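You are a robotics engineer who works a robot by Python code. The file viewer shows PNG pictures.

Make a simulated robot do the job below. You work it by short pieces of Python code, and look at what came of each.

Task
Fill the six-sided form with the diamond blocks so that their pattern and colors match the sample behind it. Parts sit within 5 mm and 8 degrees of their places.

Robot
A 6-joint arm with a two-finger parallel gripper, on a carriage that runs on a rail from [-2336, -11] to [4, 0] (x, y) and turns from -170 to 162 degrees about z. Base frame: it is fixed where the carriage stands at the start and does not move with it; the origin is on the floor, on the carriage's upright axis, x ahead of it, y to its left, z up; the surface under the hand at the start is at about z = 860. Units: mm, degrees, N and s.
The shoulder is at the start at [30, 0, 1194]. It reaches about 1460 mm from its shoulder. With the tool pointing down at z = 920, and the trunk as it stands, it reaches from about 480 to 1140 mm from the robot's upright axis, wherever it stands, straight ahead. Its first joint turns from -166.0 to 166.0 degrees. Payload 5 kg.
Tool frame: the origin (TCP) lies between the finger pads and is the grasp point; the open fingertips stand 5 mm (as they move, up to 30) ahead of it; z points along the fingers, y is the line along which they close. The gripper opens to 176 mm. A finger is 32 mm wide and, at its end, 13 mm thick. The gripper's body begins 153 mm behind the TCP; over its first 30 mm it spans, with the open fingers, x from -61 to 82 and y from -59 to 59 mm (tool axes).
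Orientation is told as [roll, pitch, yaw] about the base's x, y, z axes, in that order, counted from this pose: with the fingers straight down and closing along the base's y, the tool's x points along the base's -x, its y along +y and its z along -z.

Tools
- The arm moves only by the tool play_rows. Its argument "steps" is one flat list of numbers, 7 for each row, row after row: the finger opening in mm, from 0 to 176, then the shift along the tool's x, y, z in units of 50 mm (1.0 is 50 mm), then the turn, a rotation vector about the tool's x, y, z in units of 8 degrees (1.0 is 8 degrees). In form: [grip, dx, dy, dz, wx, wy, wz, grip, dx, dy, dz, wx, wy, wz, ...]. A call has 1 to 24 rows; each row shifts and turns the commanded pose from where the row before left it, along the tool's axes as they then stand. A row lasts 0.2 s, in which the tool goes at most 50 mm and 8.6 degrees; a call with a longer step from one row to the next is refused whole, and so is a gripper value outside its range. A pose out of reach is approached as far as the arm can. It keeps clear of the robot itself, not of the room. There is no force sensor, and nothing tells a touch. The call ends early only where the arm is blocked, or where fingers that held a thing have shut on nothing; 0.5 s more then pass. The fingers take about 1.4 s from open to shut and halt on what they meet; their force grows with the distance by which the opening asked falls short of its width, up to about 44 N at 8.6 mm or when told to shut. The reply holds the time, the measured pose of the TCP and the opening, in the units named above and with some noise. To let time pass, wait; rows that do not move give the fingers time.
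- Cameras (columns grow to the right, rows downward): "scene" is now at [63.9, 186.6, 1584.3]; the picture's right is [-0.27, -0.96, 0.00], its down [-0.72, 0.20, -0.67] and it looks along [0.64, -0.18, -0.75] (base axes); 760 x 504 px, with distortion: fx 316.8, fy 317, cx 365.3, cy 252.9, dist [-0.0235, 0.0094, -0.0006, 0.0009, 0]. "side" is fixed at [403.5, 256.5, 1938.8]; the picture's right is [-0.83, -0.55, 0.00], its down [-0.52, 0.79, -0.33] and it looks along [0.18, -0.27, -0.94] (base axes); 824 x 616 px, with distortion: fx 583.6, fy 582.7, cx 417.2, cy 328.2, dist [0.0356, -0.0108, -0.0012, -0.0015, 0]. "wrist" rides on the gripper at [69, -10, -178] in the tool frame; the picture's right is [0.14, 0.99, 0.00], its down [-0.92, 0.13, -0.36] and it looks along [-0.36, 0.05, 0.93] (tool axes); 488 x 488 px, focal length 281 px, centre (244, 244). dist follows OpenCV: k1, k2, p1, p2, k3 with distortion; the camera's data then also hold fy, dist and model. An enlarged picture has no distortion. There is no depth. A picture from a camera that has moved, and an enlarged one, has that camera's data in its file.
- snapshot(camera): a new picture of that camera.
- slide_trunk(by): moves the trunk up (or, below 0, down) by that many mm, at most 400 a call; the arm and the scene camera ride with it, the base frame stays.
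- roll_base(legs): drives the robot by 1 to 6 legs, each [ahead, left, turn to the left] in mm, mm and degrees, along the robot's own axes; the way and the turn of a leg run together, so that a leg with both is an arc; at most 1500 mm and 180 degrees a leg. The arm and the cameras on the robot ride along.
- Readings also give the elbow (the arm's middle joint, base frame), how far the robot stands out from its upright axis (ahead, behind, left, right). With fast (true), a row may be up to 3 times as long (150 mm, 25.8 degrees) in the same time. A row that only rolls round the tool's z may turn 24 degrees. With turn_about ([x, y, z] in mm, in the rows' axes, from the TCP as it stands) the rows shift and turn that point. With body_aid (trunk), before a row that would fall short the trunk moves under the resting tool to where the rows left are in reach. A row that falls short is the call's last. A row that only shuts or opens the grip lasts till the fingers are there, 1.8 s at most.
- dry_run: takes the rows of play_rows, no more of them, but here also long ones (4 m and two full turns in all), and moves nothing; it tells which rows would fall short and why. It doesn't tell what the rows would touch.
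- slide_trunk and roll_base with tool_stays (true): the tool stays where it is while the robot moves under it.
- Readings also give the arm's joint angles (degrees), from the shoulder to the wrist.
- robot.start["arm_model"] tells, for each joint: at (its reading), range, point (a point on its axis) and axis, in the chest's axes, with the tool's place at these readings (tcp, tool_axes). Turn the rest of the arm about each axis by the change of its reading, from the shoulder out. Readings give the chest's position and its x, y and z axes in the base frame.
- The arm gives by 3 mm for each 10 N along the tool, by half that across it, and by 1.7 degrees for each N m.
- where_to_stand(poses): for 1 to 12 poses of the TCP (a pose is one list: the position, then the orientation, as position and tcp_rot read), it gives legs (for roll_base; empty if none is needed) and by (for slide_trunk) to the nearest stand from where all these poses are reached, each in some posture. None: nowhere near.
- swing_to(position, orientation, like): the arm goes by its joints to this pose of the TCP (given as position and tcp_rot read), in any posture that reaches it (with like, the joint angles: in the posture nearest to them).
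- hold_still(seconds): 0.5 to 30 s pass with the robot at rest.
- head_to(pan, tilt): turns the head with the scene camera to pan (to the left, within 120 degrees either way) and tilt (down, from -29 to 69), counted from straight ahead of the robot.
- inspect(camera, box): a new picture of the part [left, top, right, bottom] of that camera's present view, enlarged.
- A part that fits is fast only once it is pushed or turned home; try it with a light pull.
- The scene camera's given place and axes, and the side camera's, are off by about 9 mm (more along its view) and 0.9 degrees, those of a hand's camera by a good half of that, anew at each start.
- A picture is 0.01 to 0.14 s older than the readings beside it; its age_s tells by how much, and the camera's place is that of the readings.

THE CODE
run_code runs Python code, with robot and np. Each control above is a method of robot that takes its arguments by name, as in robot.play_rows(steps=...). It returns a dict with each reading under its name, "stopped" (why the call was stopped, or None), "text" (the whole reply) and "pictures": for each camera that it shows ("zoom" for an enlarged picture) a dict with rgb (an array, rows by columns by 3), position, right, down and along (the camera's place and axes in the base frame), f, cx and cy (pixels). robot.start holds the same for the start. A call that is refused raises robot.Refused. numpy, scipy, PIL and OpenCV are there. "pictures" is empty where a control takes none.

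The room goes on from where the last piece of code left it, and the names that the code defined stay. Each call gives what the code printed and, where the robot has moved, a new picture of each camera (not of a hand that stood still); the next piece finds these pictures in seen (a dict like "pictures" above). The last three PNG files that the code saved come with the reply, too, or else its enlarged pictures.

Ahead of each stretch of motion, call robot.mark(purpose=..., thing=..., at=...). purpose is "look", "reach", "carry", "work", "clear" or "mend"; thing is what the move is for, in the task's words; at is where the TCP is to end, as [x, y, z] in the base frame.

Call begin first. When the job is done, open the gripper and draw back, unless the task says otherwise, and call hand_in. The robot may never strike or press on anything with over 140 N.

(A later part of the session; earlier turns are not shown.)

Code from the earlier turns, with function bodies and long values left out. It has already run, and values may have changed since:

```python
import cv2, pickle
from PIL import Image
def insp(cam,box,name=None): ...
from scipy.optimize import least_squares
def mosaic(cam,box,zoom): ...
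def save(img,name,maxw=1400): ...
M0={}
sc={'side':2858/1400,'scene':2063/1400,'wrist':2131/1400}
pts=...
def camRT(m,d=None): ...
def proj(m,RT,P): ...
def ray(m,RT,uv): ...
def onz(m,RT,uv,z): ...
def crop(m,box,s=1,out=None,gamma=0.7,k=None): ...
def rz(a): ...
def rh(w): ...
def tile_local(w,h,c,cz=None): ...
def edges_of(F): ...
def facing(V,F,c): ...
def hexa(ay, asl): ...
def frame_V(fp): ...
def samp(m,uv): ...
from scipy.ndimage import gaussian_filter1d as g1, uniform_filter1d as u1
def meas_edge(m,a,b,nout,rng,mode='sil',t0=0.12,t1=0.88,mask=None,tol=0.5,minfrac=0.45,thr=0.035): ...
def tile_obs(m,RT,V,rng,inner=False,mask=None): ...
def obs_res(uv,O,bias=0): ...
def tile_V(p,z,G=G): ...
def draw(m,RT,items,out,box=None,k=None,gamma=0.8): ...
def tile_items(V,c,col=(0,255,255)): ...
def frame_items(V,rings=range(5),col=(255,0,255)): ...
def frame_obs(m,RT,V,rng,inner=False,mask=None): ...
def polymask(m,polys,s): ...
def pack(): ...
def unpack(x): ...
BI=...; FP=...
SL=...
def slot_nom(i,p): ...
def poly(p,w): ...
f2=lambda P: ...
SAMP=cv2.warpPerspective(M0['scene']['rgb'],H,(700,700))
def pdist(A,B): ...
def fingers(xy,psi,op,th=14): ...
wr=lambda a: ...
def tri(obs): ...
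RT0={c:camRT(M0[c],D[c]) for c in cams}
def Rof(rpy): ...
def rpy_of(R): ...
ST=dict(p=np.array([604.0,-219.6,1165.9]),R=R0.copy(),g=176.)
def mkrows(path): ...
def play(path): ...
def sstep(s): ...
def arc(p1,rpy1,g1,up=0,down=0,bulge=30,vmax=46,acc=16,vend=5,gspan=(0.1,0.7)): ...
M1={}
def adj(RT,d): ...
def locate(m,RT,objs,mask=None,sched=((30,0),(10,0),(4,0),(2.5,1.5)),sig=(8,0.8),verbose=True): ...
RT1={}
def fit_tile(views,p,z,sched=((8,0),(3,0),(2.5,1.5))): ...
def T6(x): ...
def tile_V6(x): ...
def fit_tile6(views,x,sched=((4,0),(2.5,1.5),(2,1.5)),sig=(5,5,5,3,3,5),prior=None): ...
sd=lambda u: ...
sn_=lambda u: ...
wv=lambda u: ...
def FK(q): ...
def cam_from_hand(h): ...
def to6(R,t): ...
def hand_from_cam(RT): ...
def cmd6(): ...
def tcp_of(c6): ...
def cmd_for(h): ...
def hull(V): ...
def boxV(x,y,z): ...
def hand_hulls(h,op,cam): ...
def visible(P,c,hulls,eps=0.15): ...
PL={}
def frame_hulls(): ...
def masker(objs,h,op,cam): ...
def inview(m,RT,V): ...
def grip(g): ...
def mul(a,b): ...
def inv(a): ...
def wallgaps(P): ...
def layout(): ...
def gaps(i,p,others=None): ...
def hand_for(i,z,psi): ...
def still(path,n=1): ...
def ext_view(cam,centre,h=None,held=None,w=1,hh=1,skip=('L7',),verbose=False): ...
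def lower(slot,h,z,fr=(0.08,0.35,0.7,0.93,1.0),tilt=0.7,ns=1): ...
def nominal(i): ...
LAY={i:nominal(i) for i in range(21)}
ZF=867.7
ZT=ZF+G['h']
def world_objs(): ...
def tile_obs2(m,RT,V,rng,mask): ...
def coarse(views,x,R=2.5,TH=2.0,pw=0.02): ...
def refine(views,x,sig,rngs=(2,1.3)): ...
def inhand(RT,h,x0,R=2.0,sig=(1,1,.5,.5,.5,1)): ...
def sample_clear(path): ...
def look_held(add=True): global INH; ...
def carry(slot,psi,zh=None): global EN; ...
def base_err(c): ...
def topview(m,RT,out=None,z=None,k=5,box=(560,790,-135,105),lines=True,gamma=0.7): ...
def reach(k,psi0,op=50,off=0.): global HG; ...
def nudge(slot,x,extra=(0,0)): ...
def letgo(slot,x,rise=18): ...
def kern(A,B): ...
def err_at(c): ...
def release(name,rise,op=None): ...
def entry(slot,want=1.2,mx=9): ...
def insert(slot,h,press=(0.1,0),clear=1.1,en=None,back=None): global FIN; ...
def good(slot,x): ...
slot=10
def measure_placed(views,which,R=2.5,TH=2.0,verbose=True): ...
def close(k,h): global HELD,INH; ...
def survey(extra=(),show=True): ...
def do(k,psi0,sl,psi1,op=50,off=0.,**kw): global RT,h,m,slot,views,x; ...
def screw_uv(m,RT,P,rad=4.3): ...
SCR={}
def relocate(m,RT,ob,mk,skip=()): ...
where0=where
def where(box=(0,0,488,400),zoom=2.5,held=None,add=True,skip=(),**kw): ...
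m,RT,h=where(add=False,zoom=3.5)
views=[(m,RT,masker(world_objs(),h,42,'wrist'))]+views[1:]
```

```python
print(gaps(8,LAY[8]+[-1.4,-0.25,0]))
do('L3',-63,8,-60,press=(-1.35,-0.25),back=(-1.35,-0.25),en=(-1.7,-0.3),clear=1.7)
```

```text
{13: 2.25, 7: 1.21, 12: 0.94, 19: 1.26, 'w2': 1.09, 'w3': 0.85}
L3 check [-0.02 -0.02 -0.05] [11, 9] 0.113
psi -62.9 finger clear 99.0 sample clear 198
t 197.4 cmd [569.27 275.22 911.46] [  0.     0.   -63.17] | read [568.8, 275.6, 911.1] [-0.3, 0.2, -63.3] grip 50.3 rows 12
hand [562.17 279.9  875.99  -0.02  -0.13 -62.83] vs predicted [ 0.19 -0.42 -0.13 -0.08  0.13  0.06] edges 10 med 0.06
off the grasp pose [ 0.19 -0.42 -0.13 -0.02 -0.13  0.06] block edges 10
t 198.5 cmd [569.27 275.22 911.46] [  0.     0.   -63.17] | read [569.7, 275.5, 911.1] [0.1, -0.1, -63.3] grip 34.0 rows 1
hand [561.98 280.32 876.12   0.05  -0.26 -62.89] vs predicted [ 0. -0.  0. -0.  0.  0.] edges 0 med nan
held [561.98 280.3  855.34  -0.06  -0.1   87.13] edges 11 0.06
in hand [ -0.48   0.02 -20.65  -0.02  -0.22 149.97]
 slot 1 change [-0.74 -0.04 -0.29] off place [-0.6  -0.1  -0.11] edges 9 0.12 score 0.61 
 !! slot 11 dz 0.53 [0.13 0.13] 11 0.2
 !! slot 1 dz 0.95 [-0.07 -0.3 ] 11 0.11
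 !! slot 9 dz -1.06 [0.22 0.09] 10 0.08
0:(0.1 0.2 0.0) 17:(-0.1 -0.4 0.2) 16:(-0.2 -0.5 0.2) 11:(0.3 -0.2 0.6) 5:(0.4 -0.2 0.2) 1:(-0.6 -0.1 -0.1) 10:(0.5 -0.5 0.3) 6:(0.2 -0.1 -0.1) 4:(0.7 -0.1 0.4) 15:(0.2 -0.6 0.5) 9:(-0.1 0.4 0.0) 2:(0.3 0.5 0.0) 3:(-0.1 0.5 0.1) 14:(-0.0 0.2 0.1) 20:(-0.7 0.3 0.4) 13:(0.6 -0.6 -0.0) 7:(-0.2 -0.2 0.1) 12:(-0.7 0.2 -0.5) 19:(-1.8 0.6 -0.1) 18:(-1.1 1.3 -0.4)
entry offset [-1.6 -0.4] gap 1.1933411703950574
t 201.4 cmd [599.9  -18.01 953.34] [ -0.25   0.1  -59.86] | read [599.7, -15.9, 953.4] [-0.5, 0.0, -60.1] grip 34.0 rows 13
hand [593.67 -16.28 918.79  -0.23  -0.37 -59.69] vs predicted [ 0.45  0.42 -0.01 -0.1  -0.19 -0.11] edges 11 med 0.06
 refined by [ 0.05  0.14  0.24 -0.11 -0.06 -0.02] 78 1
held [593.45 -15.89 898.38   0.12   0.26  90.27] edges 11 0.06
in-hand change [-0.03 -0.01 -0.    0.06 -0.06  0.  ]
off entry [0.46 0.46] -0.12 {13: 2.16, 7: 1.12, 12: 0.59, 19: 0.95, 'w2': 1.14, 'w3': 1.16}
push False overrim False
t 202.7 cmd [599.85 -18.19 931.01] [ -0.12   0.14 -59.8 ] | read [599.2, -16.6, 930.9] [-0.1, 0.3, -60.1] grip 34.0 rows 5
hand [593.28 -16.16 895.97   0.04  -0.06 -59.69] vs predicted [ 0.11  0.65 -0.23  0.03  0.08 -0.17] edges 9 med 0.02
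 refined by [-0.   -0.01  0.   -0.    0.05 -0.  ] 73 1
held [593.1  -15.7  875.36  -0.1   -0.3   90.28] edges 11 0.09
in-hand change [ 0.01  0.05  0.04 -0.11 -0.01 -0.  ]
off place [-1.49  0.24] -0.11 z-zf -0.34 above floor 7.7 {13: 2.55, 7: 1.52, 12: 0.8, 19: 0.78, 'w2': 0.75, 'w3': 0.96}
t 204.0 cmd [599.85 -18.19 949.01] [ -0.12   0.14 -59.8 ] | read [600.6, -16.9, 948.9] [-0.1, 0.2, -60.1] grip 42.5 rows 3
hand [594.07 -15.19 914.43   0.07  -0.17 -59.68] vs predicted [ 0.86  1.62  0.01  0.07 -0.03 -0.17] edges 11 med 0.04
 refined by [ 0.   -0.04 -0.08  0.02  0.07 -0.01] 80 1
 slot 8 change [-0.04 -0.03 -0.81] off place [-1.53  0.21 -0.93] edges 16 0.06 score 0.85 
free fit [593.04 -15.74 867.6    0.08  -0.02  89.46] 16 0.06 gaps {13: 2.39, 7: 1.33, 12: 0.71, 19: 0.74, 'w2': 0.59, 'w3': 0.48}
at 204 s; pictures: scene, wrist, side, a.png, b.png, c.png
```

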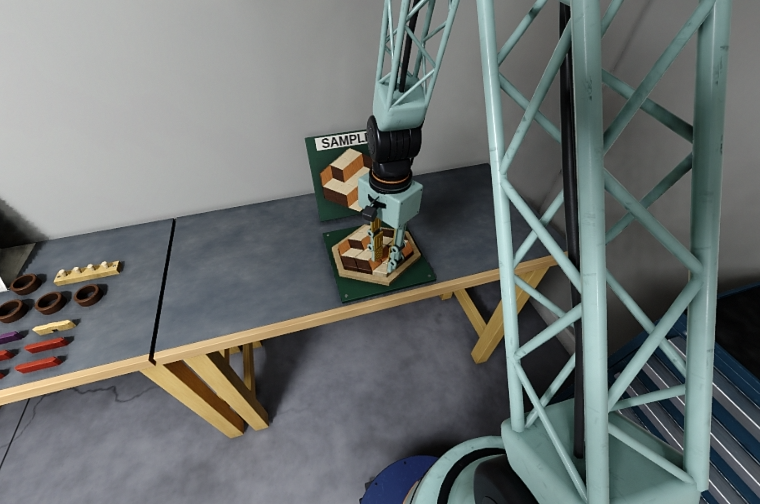

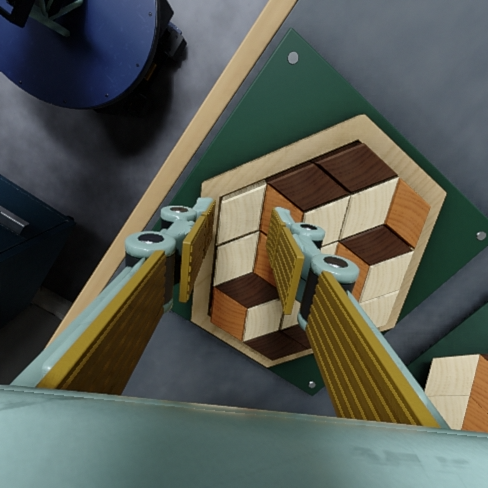

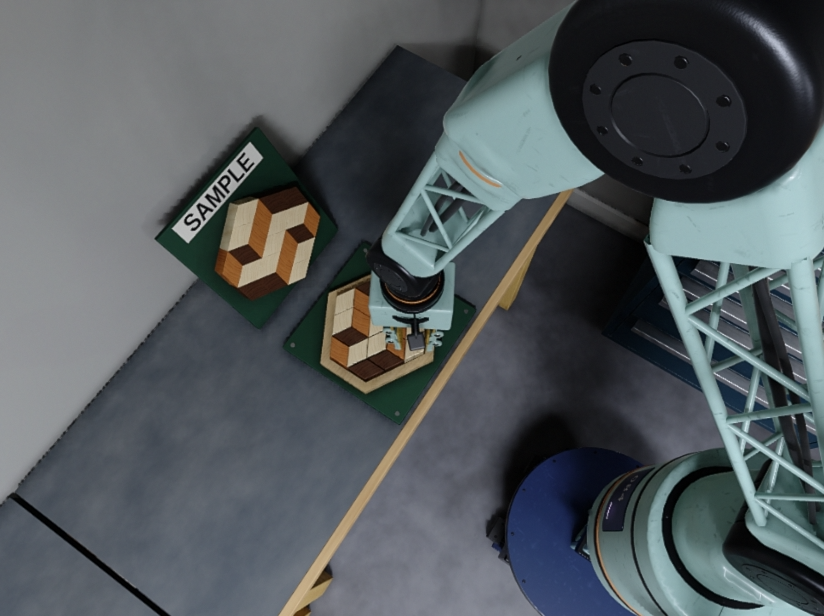

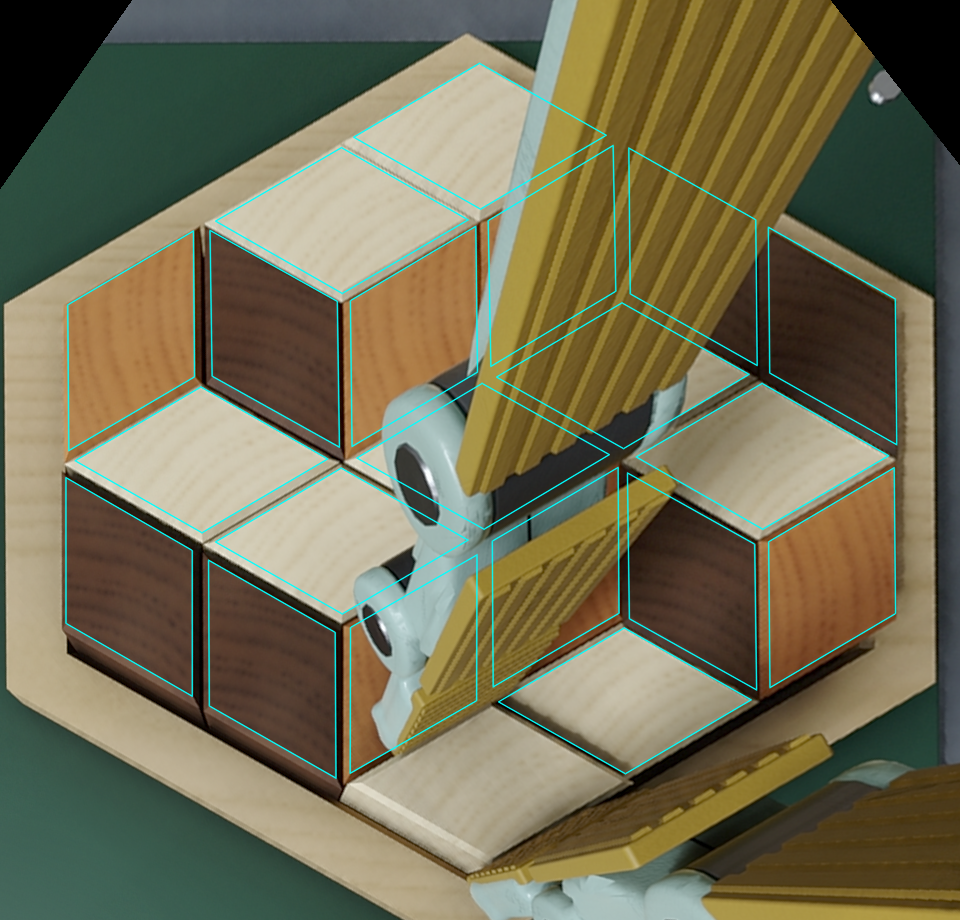

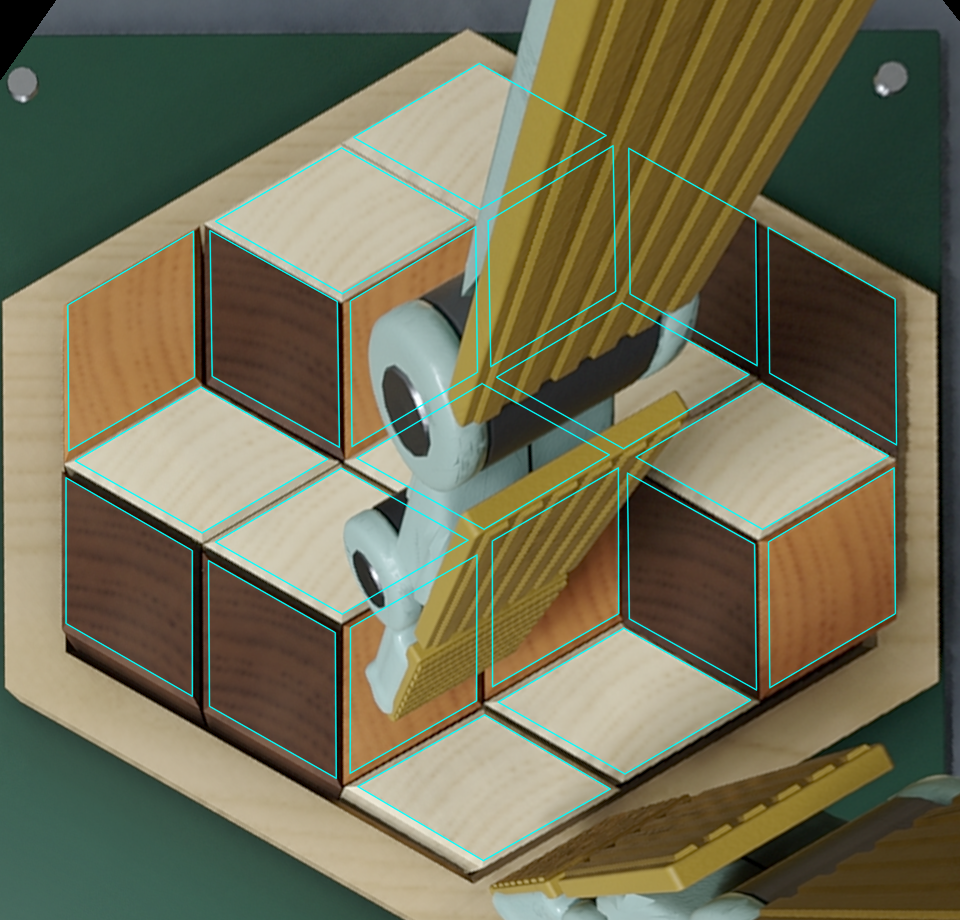

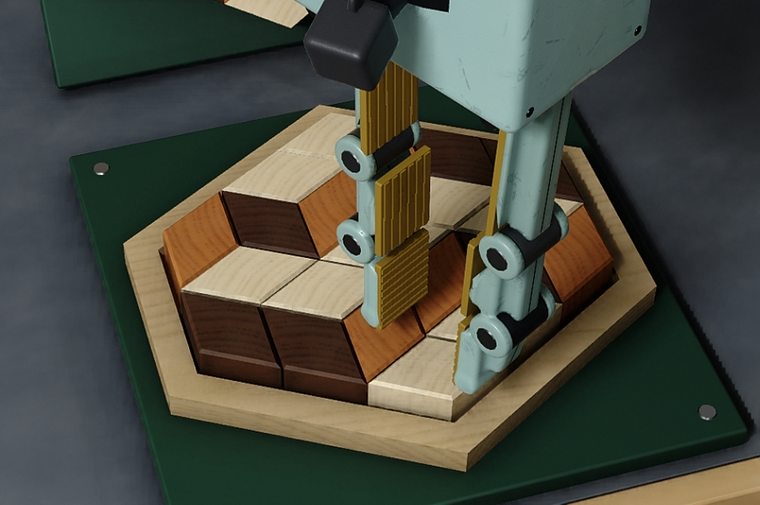

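```python
p0=ST['p'].copy(); p1=np.array([600.,-200,1130]); r0=rpy_of(ST['R']); path=[]
for s in np.linspace(0,1,10)[1:]:
    f=sstep(s); q=p0+(p1-p0)*np.array([f**1.5,f**1.5,1-(1-f)**1.5]); path.append((q,r0,42+(176-42)*min(1,s*1.15)))
robot.mark(purpose='clear',thing='six-sided form',at=[float(v) for v in p1]); play(path)
m,RT,h=where0(box=(150,0,488,300),zoom=5,add=False,sched=((30,0),(10,0),(3,0),(2,1.5))); ob=world_objs(); mk=masker(ob,h,176,'wrist'); RT,n,ns=relocate(m,RT,ob,mk)
ev=survey(extra=[(m,RT,mk)],show=False); worst=[]
for i in range(21):
    x6,n,e=refine([(a,b,k_(i,b)) for a,b,k_ in ev],[*PL[i][:2],ZF,0,0,PL[i][2]],(1,1,1,1,1,1))
    p=slot_nom(i,35.15); ref=np.r_[rz(FP[2])[:2,:2]@p[:2]+FP[:2],p[2]+FP[2]]; d=PL[i]-ref
    col=samp(ev[1][0],proj(ev[1][0],ev[1][1],np.array([[[*PL[i][:2],ZT]]])))[0,0]; u=f2(slot_nom(i,34.64)[None,:2])[0] if False else np.array([350-3*slot_nom(i,34.64)[1],350-3*slot_nom(i,34.64)[0]])
    print(i,SL[i][0],'off %.1f mm %.1f deg, dz %.1f'%(np.hypot(*d[:2]),d[2],x6[2]-ZF),'tilt',x6[3:5],'colour',col.round(),'sample',SAMP[int(u[1]),int(u[0])])
tv=topview(ev[1][0],ev[1][1],k=3,box=(FP[0]-116.6,FP[0]+116.6,FP[1]-116.6,FP[1]+116.6),lines=False,gamma=1)
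Image.fromarray(np.hstack([SAMP,cv2.resize(tv,(700,700))])).save('a.png')
save(mosaic('scene',[295,120,445,305],6)['rgb'],'b.png')
```

```text
t 206.2 cmd [ 600. -200. 1130.] [ -0.12   0.14 -59.8 ] | read [600.4, -201.0, 1130.3] [-0.3, 0.5, -59.8] grip 175.9 rows 9
hand [ 594.21 -201.69 1098.93   -0.08    0.19  -59.4 ] vs predicted [ 0.27 -0.83  1.17 -0.08  0.33  0.07] edges 16 med 0.02
 slot 1 change [0.73 0.04 0.33] off place [ 0.13 -0.06  0.22] edges 19 0.11 score 0.66 
0:(0.1 0.2 0.0) 17:(-0.1 -0.4 0.1) 16:(-0.2 -0.5 0.2) 11:(0.3 -0.2 0.6) 5:(0.4 -0.2 0.2) 1:(0.1 -0.1 0.2) 10:(0.5 -0.5 0.3) 6:(0.2 -0.1 -0.1) 4:(0.7 -0.1 0.4) 15:(0.2 -0.6 0.5) 9:(-0.1 0.4 -0.0) 2:(0.2 0.5 0.1) 3:(-0.1 0.5 0.1) 14:(-0.0 0.1 0.1) 20:(-0.7 0.3 0.4) 13:(0.5 -0.5 -0.2) 7:(-0.2 -0.1 -0.0) 12:(-0.7 0.2 -0.5) 19:(-1.8 0.6 -0.0) 18:(-1.3 1.3 -0.3) 8:(-1.5 0.2 -0.9)
0 L off 0.5 mm 0.0 deg, dz 0.0 tilt [0.6  0.28] colour [172. 161. 136.] sample [194 178 146]
1 L off 0.8 mm 0.2 deg, dz -0.0 tilt [0.14 0.52] colour [173. 162. 137.] sample [193 177 145]
2 L off 1.5 mm 0.1 deg, dz 0.1 tilt [ 0.28 -0.04] colour [177. 166. 143.] sample [196 182 151]
3 L off 1.3 mm 0.1 deg, dz 0.1 tilt [ 0.2  -0.04] colour [176. 165. 140.] sample [193 177 146]
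4 L off 1.9 mm 0.4 deg, dz 0.1 tilt [ 0.24 -0.09] colour [174. 164. 138.] sample [192 177 144]
5 L off 1.4 mm 0.2 deg, dz 0.1 tilt [0.26 0.12] colour [170. 158. 135.] sample [194 179 148]
6 L off 1.5 mm -0.1 deg, dz 0.1 tilt [ 0.43 -0.03] colour [168. 156. 132.] sample [189 174 143]
7 L off 1.6 mm -0.0 deg, dz -0.0 tilt [-0.04 -0.1 ] colour [172. 162. 138.] sample [193 179 148]
8 L off 0.5 mm -0.9 deg, dz -0.0 tilt [-0.03 -0.08] colour [177. 166. 142.] sample [199 184 151]
9 O off 1.0 mm -0.0 deg, dz 0.1 tilt [ 0.04 -0.  ] colour [139.  88.  42.] sample [156  97  46]
10 O off 1.6 mm 0.3 deg, dz 0.1 tilt [ 0.04 -0.08] colour [137.  85.  40.] sample [155  96  46]
11 O off 0.9 mm 0.6 deg, dz 0.1 tilt [ 0.62 -0.16] colour [133.  83.  38.] sample [153  94  44]
12 O off 1.0 mm -0.5 deg, dz -0.0 tilt [0.02 0.09] colour [140.  88.  42.] sample [155  96  45]
13 O off 2.0 mm -0.2 deg, dz 0.0 tilt [-0.12  0.22] colour [134.  83.  38.] sample [152  93  42]
14 O off 1.8 mm 0.1 deg, dz 0.0 tilt [-0.25  0.21] colour [130.  78.  35.] sample [144  86  37]
15 D off 1.5 mm 0.5 deg, dz 0.0 tilt [0.2  0.07] colour [52. 31. 21.] sample [61 37 25]
16 D off 0.5 mm 0.2 deg, dz 0.0 tilt [0.18 0.03] colour [47. 27. 19.] sample [56 32 22]
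17 D off 0.9 mm 0.1 deg, dz -0.0 tilt [0.15 0.01] colour [43. 25. 17.] sample [53 31 22]
18 D off 0.5 mm -0.3 deg, dz -0.0 tilt [0.14 0.11] colour [54. 32. 22.] sample [65 40 28]
19 D off 0.1 mm -0.0 deg, dz 0.0 tilt [0.04 0.08] colour [55. 32. 22.] sample [61 35 24]
20 D off 1.1 mm 0.4 deg, dz -0.1 tilt [ 0.21 -0.12] colour [47. 27. 19.] sample [56 32 21]
at 206 s; pictures: scene, wrist, side, a.png, b.png
```

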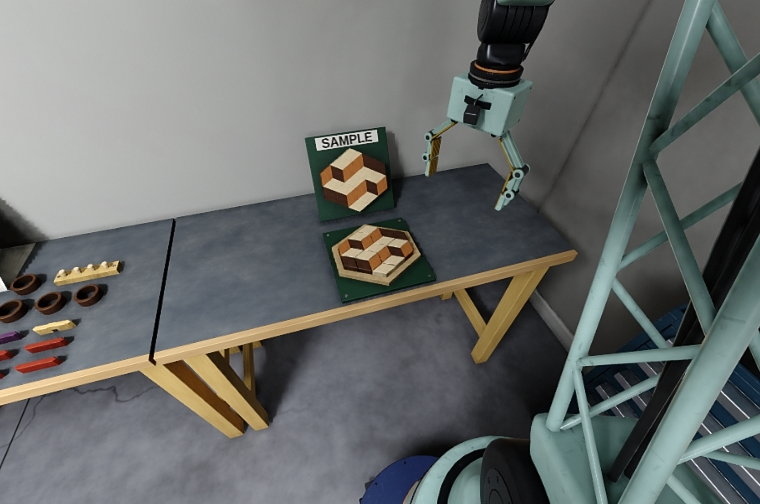

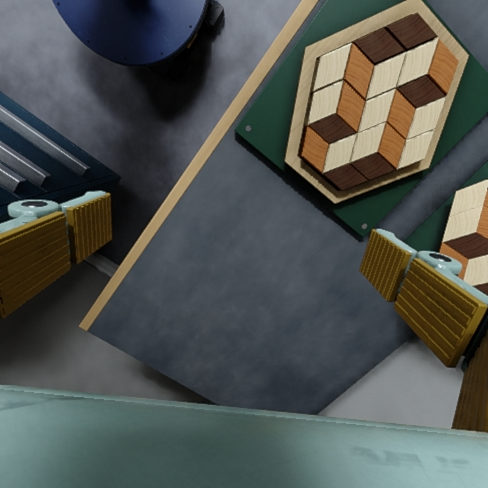

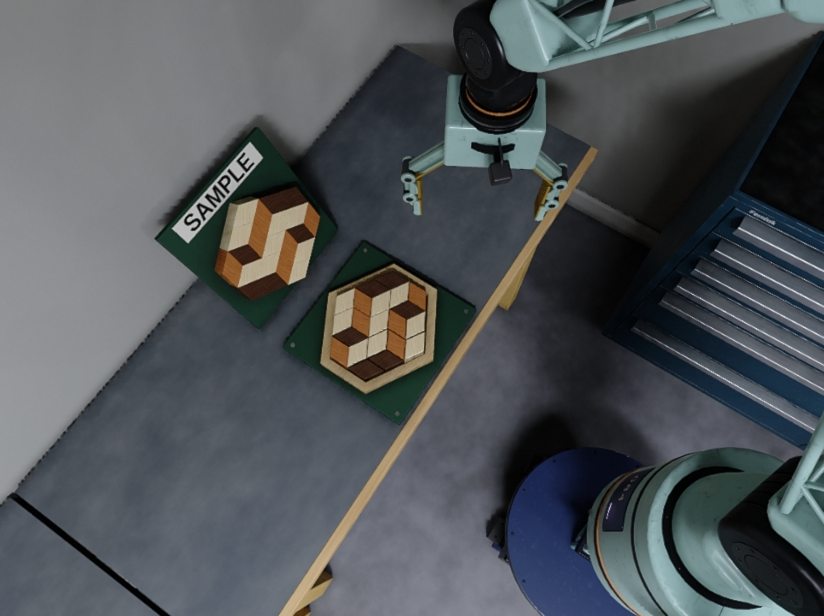

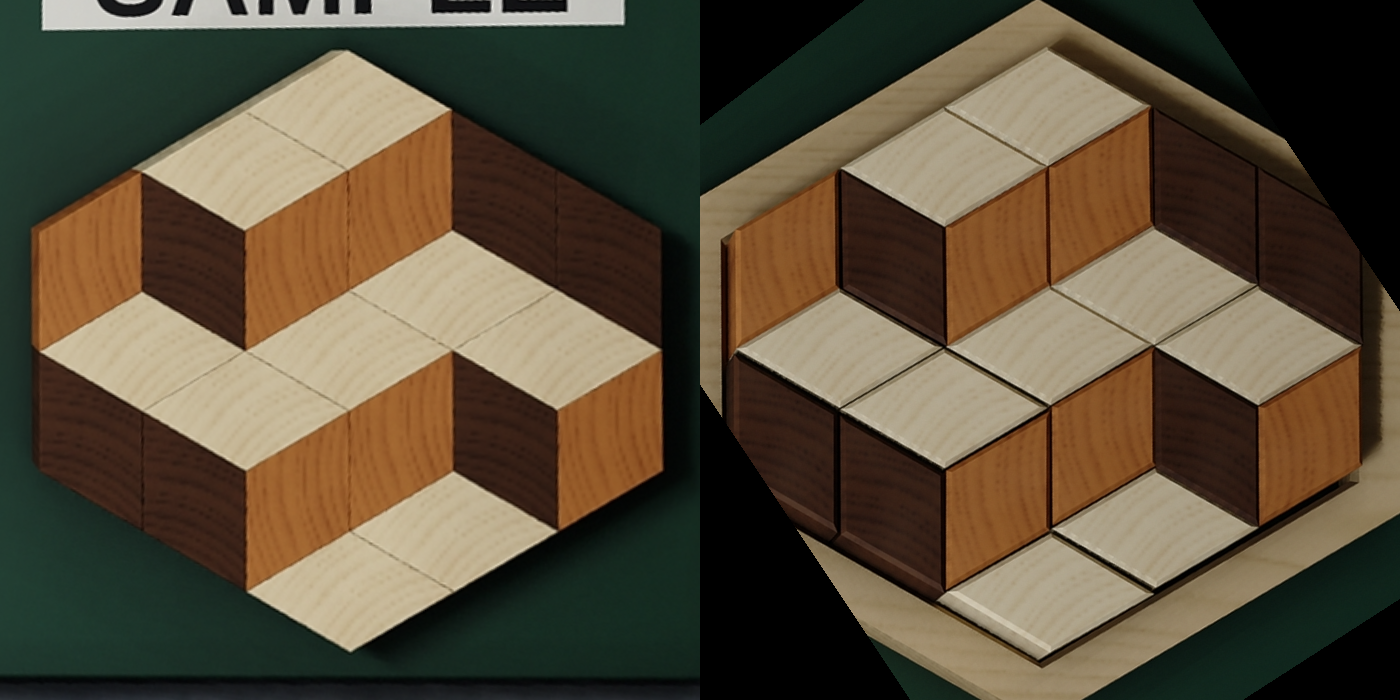

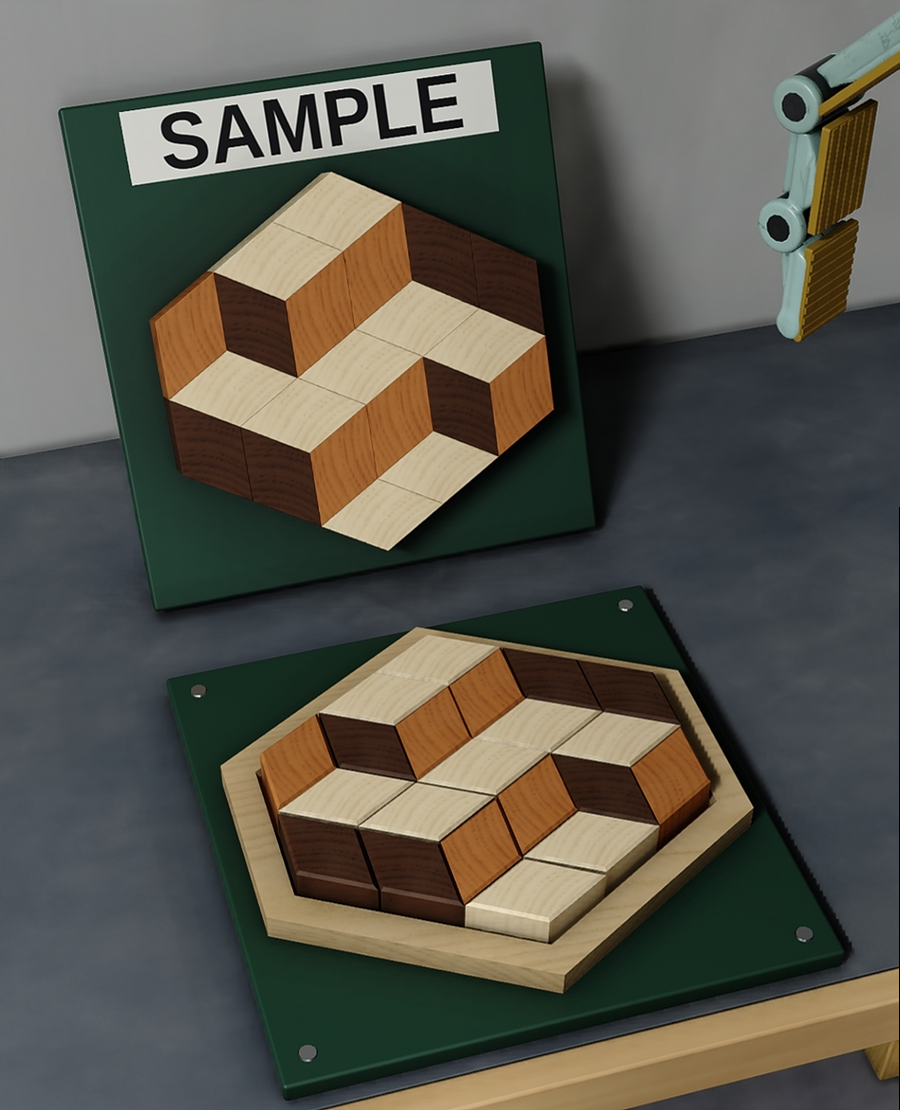

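Request:
hand_in()

```text
Handed in.
```

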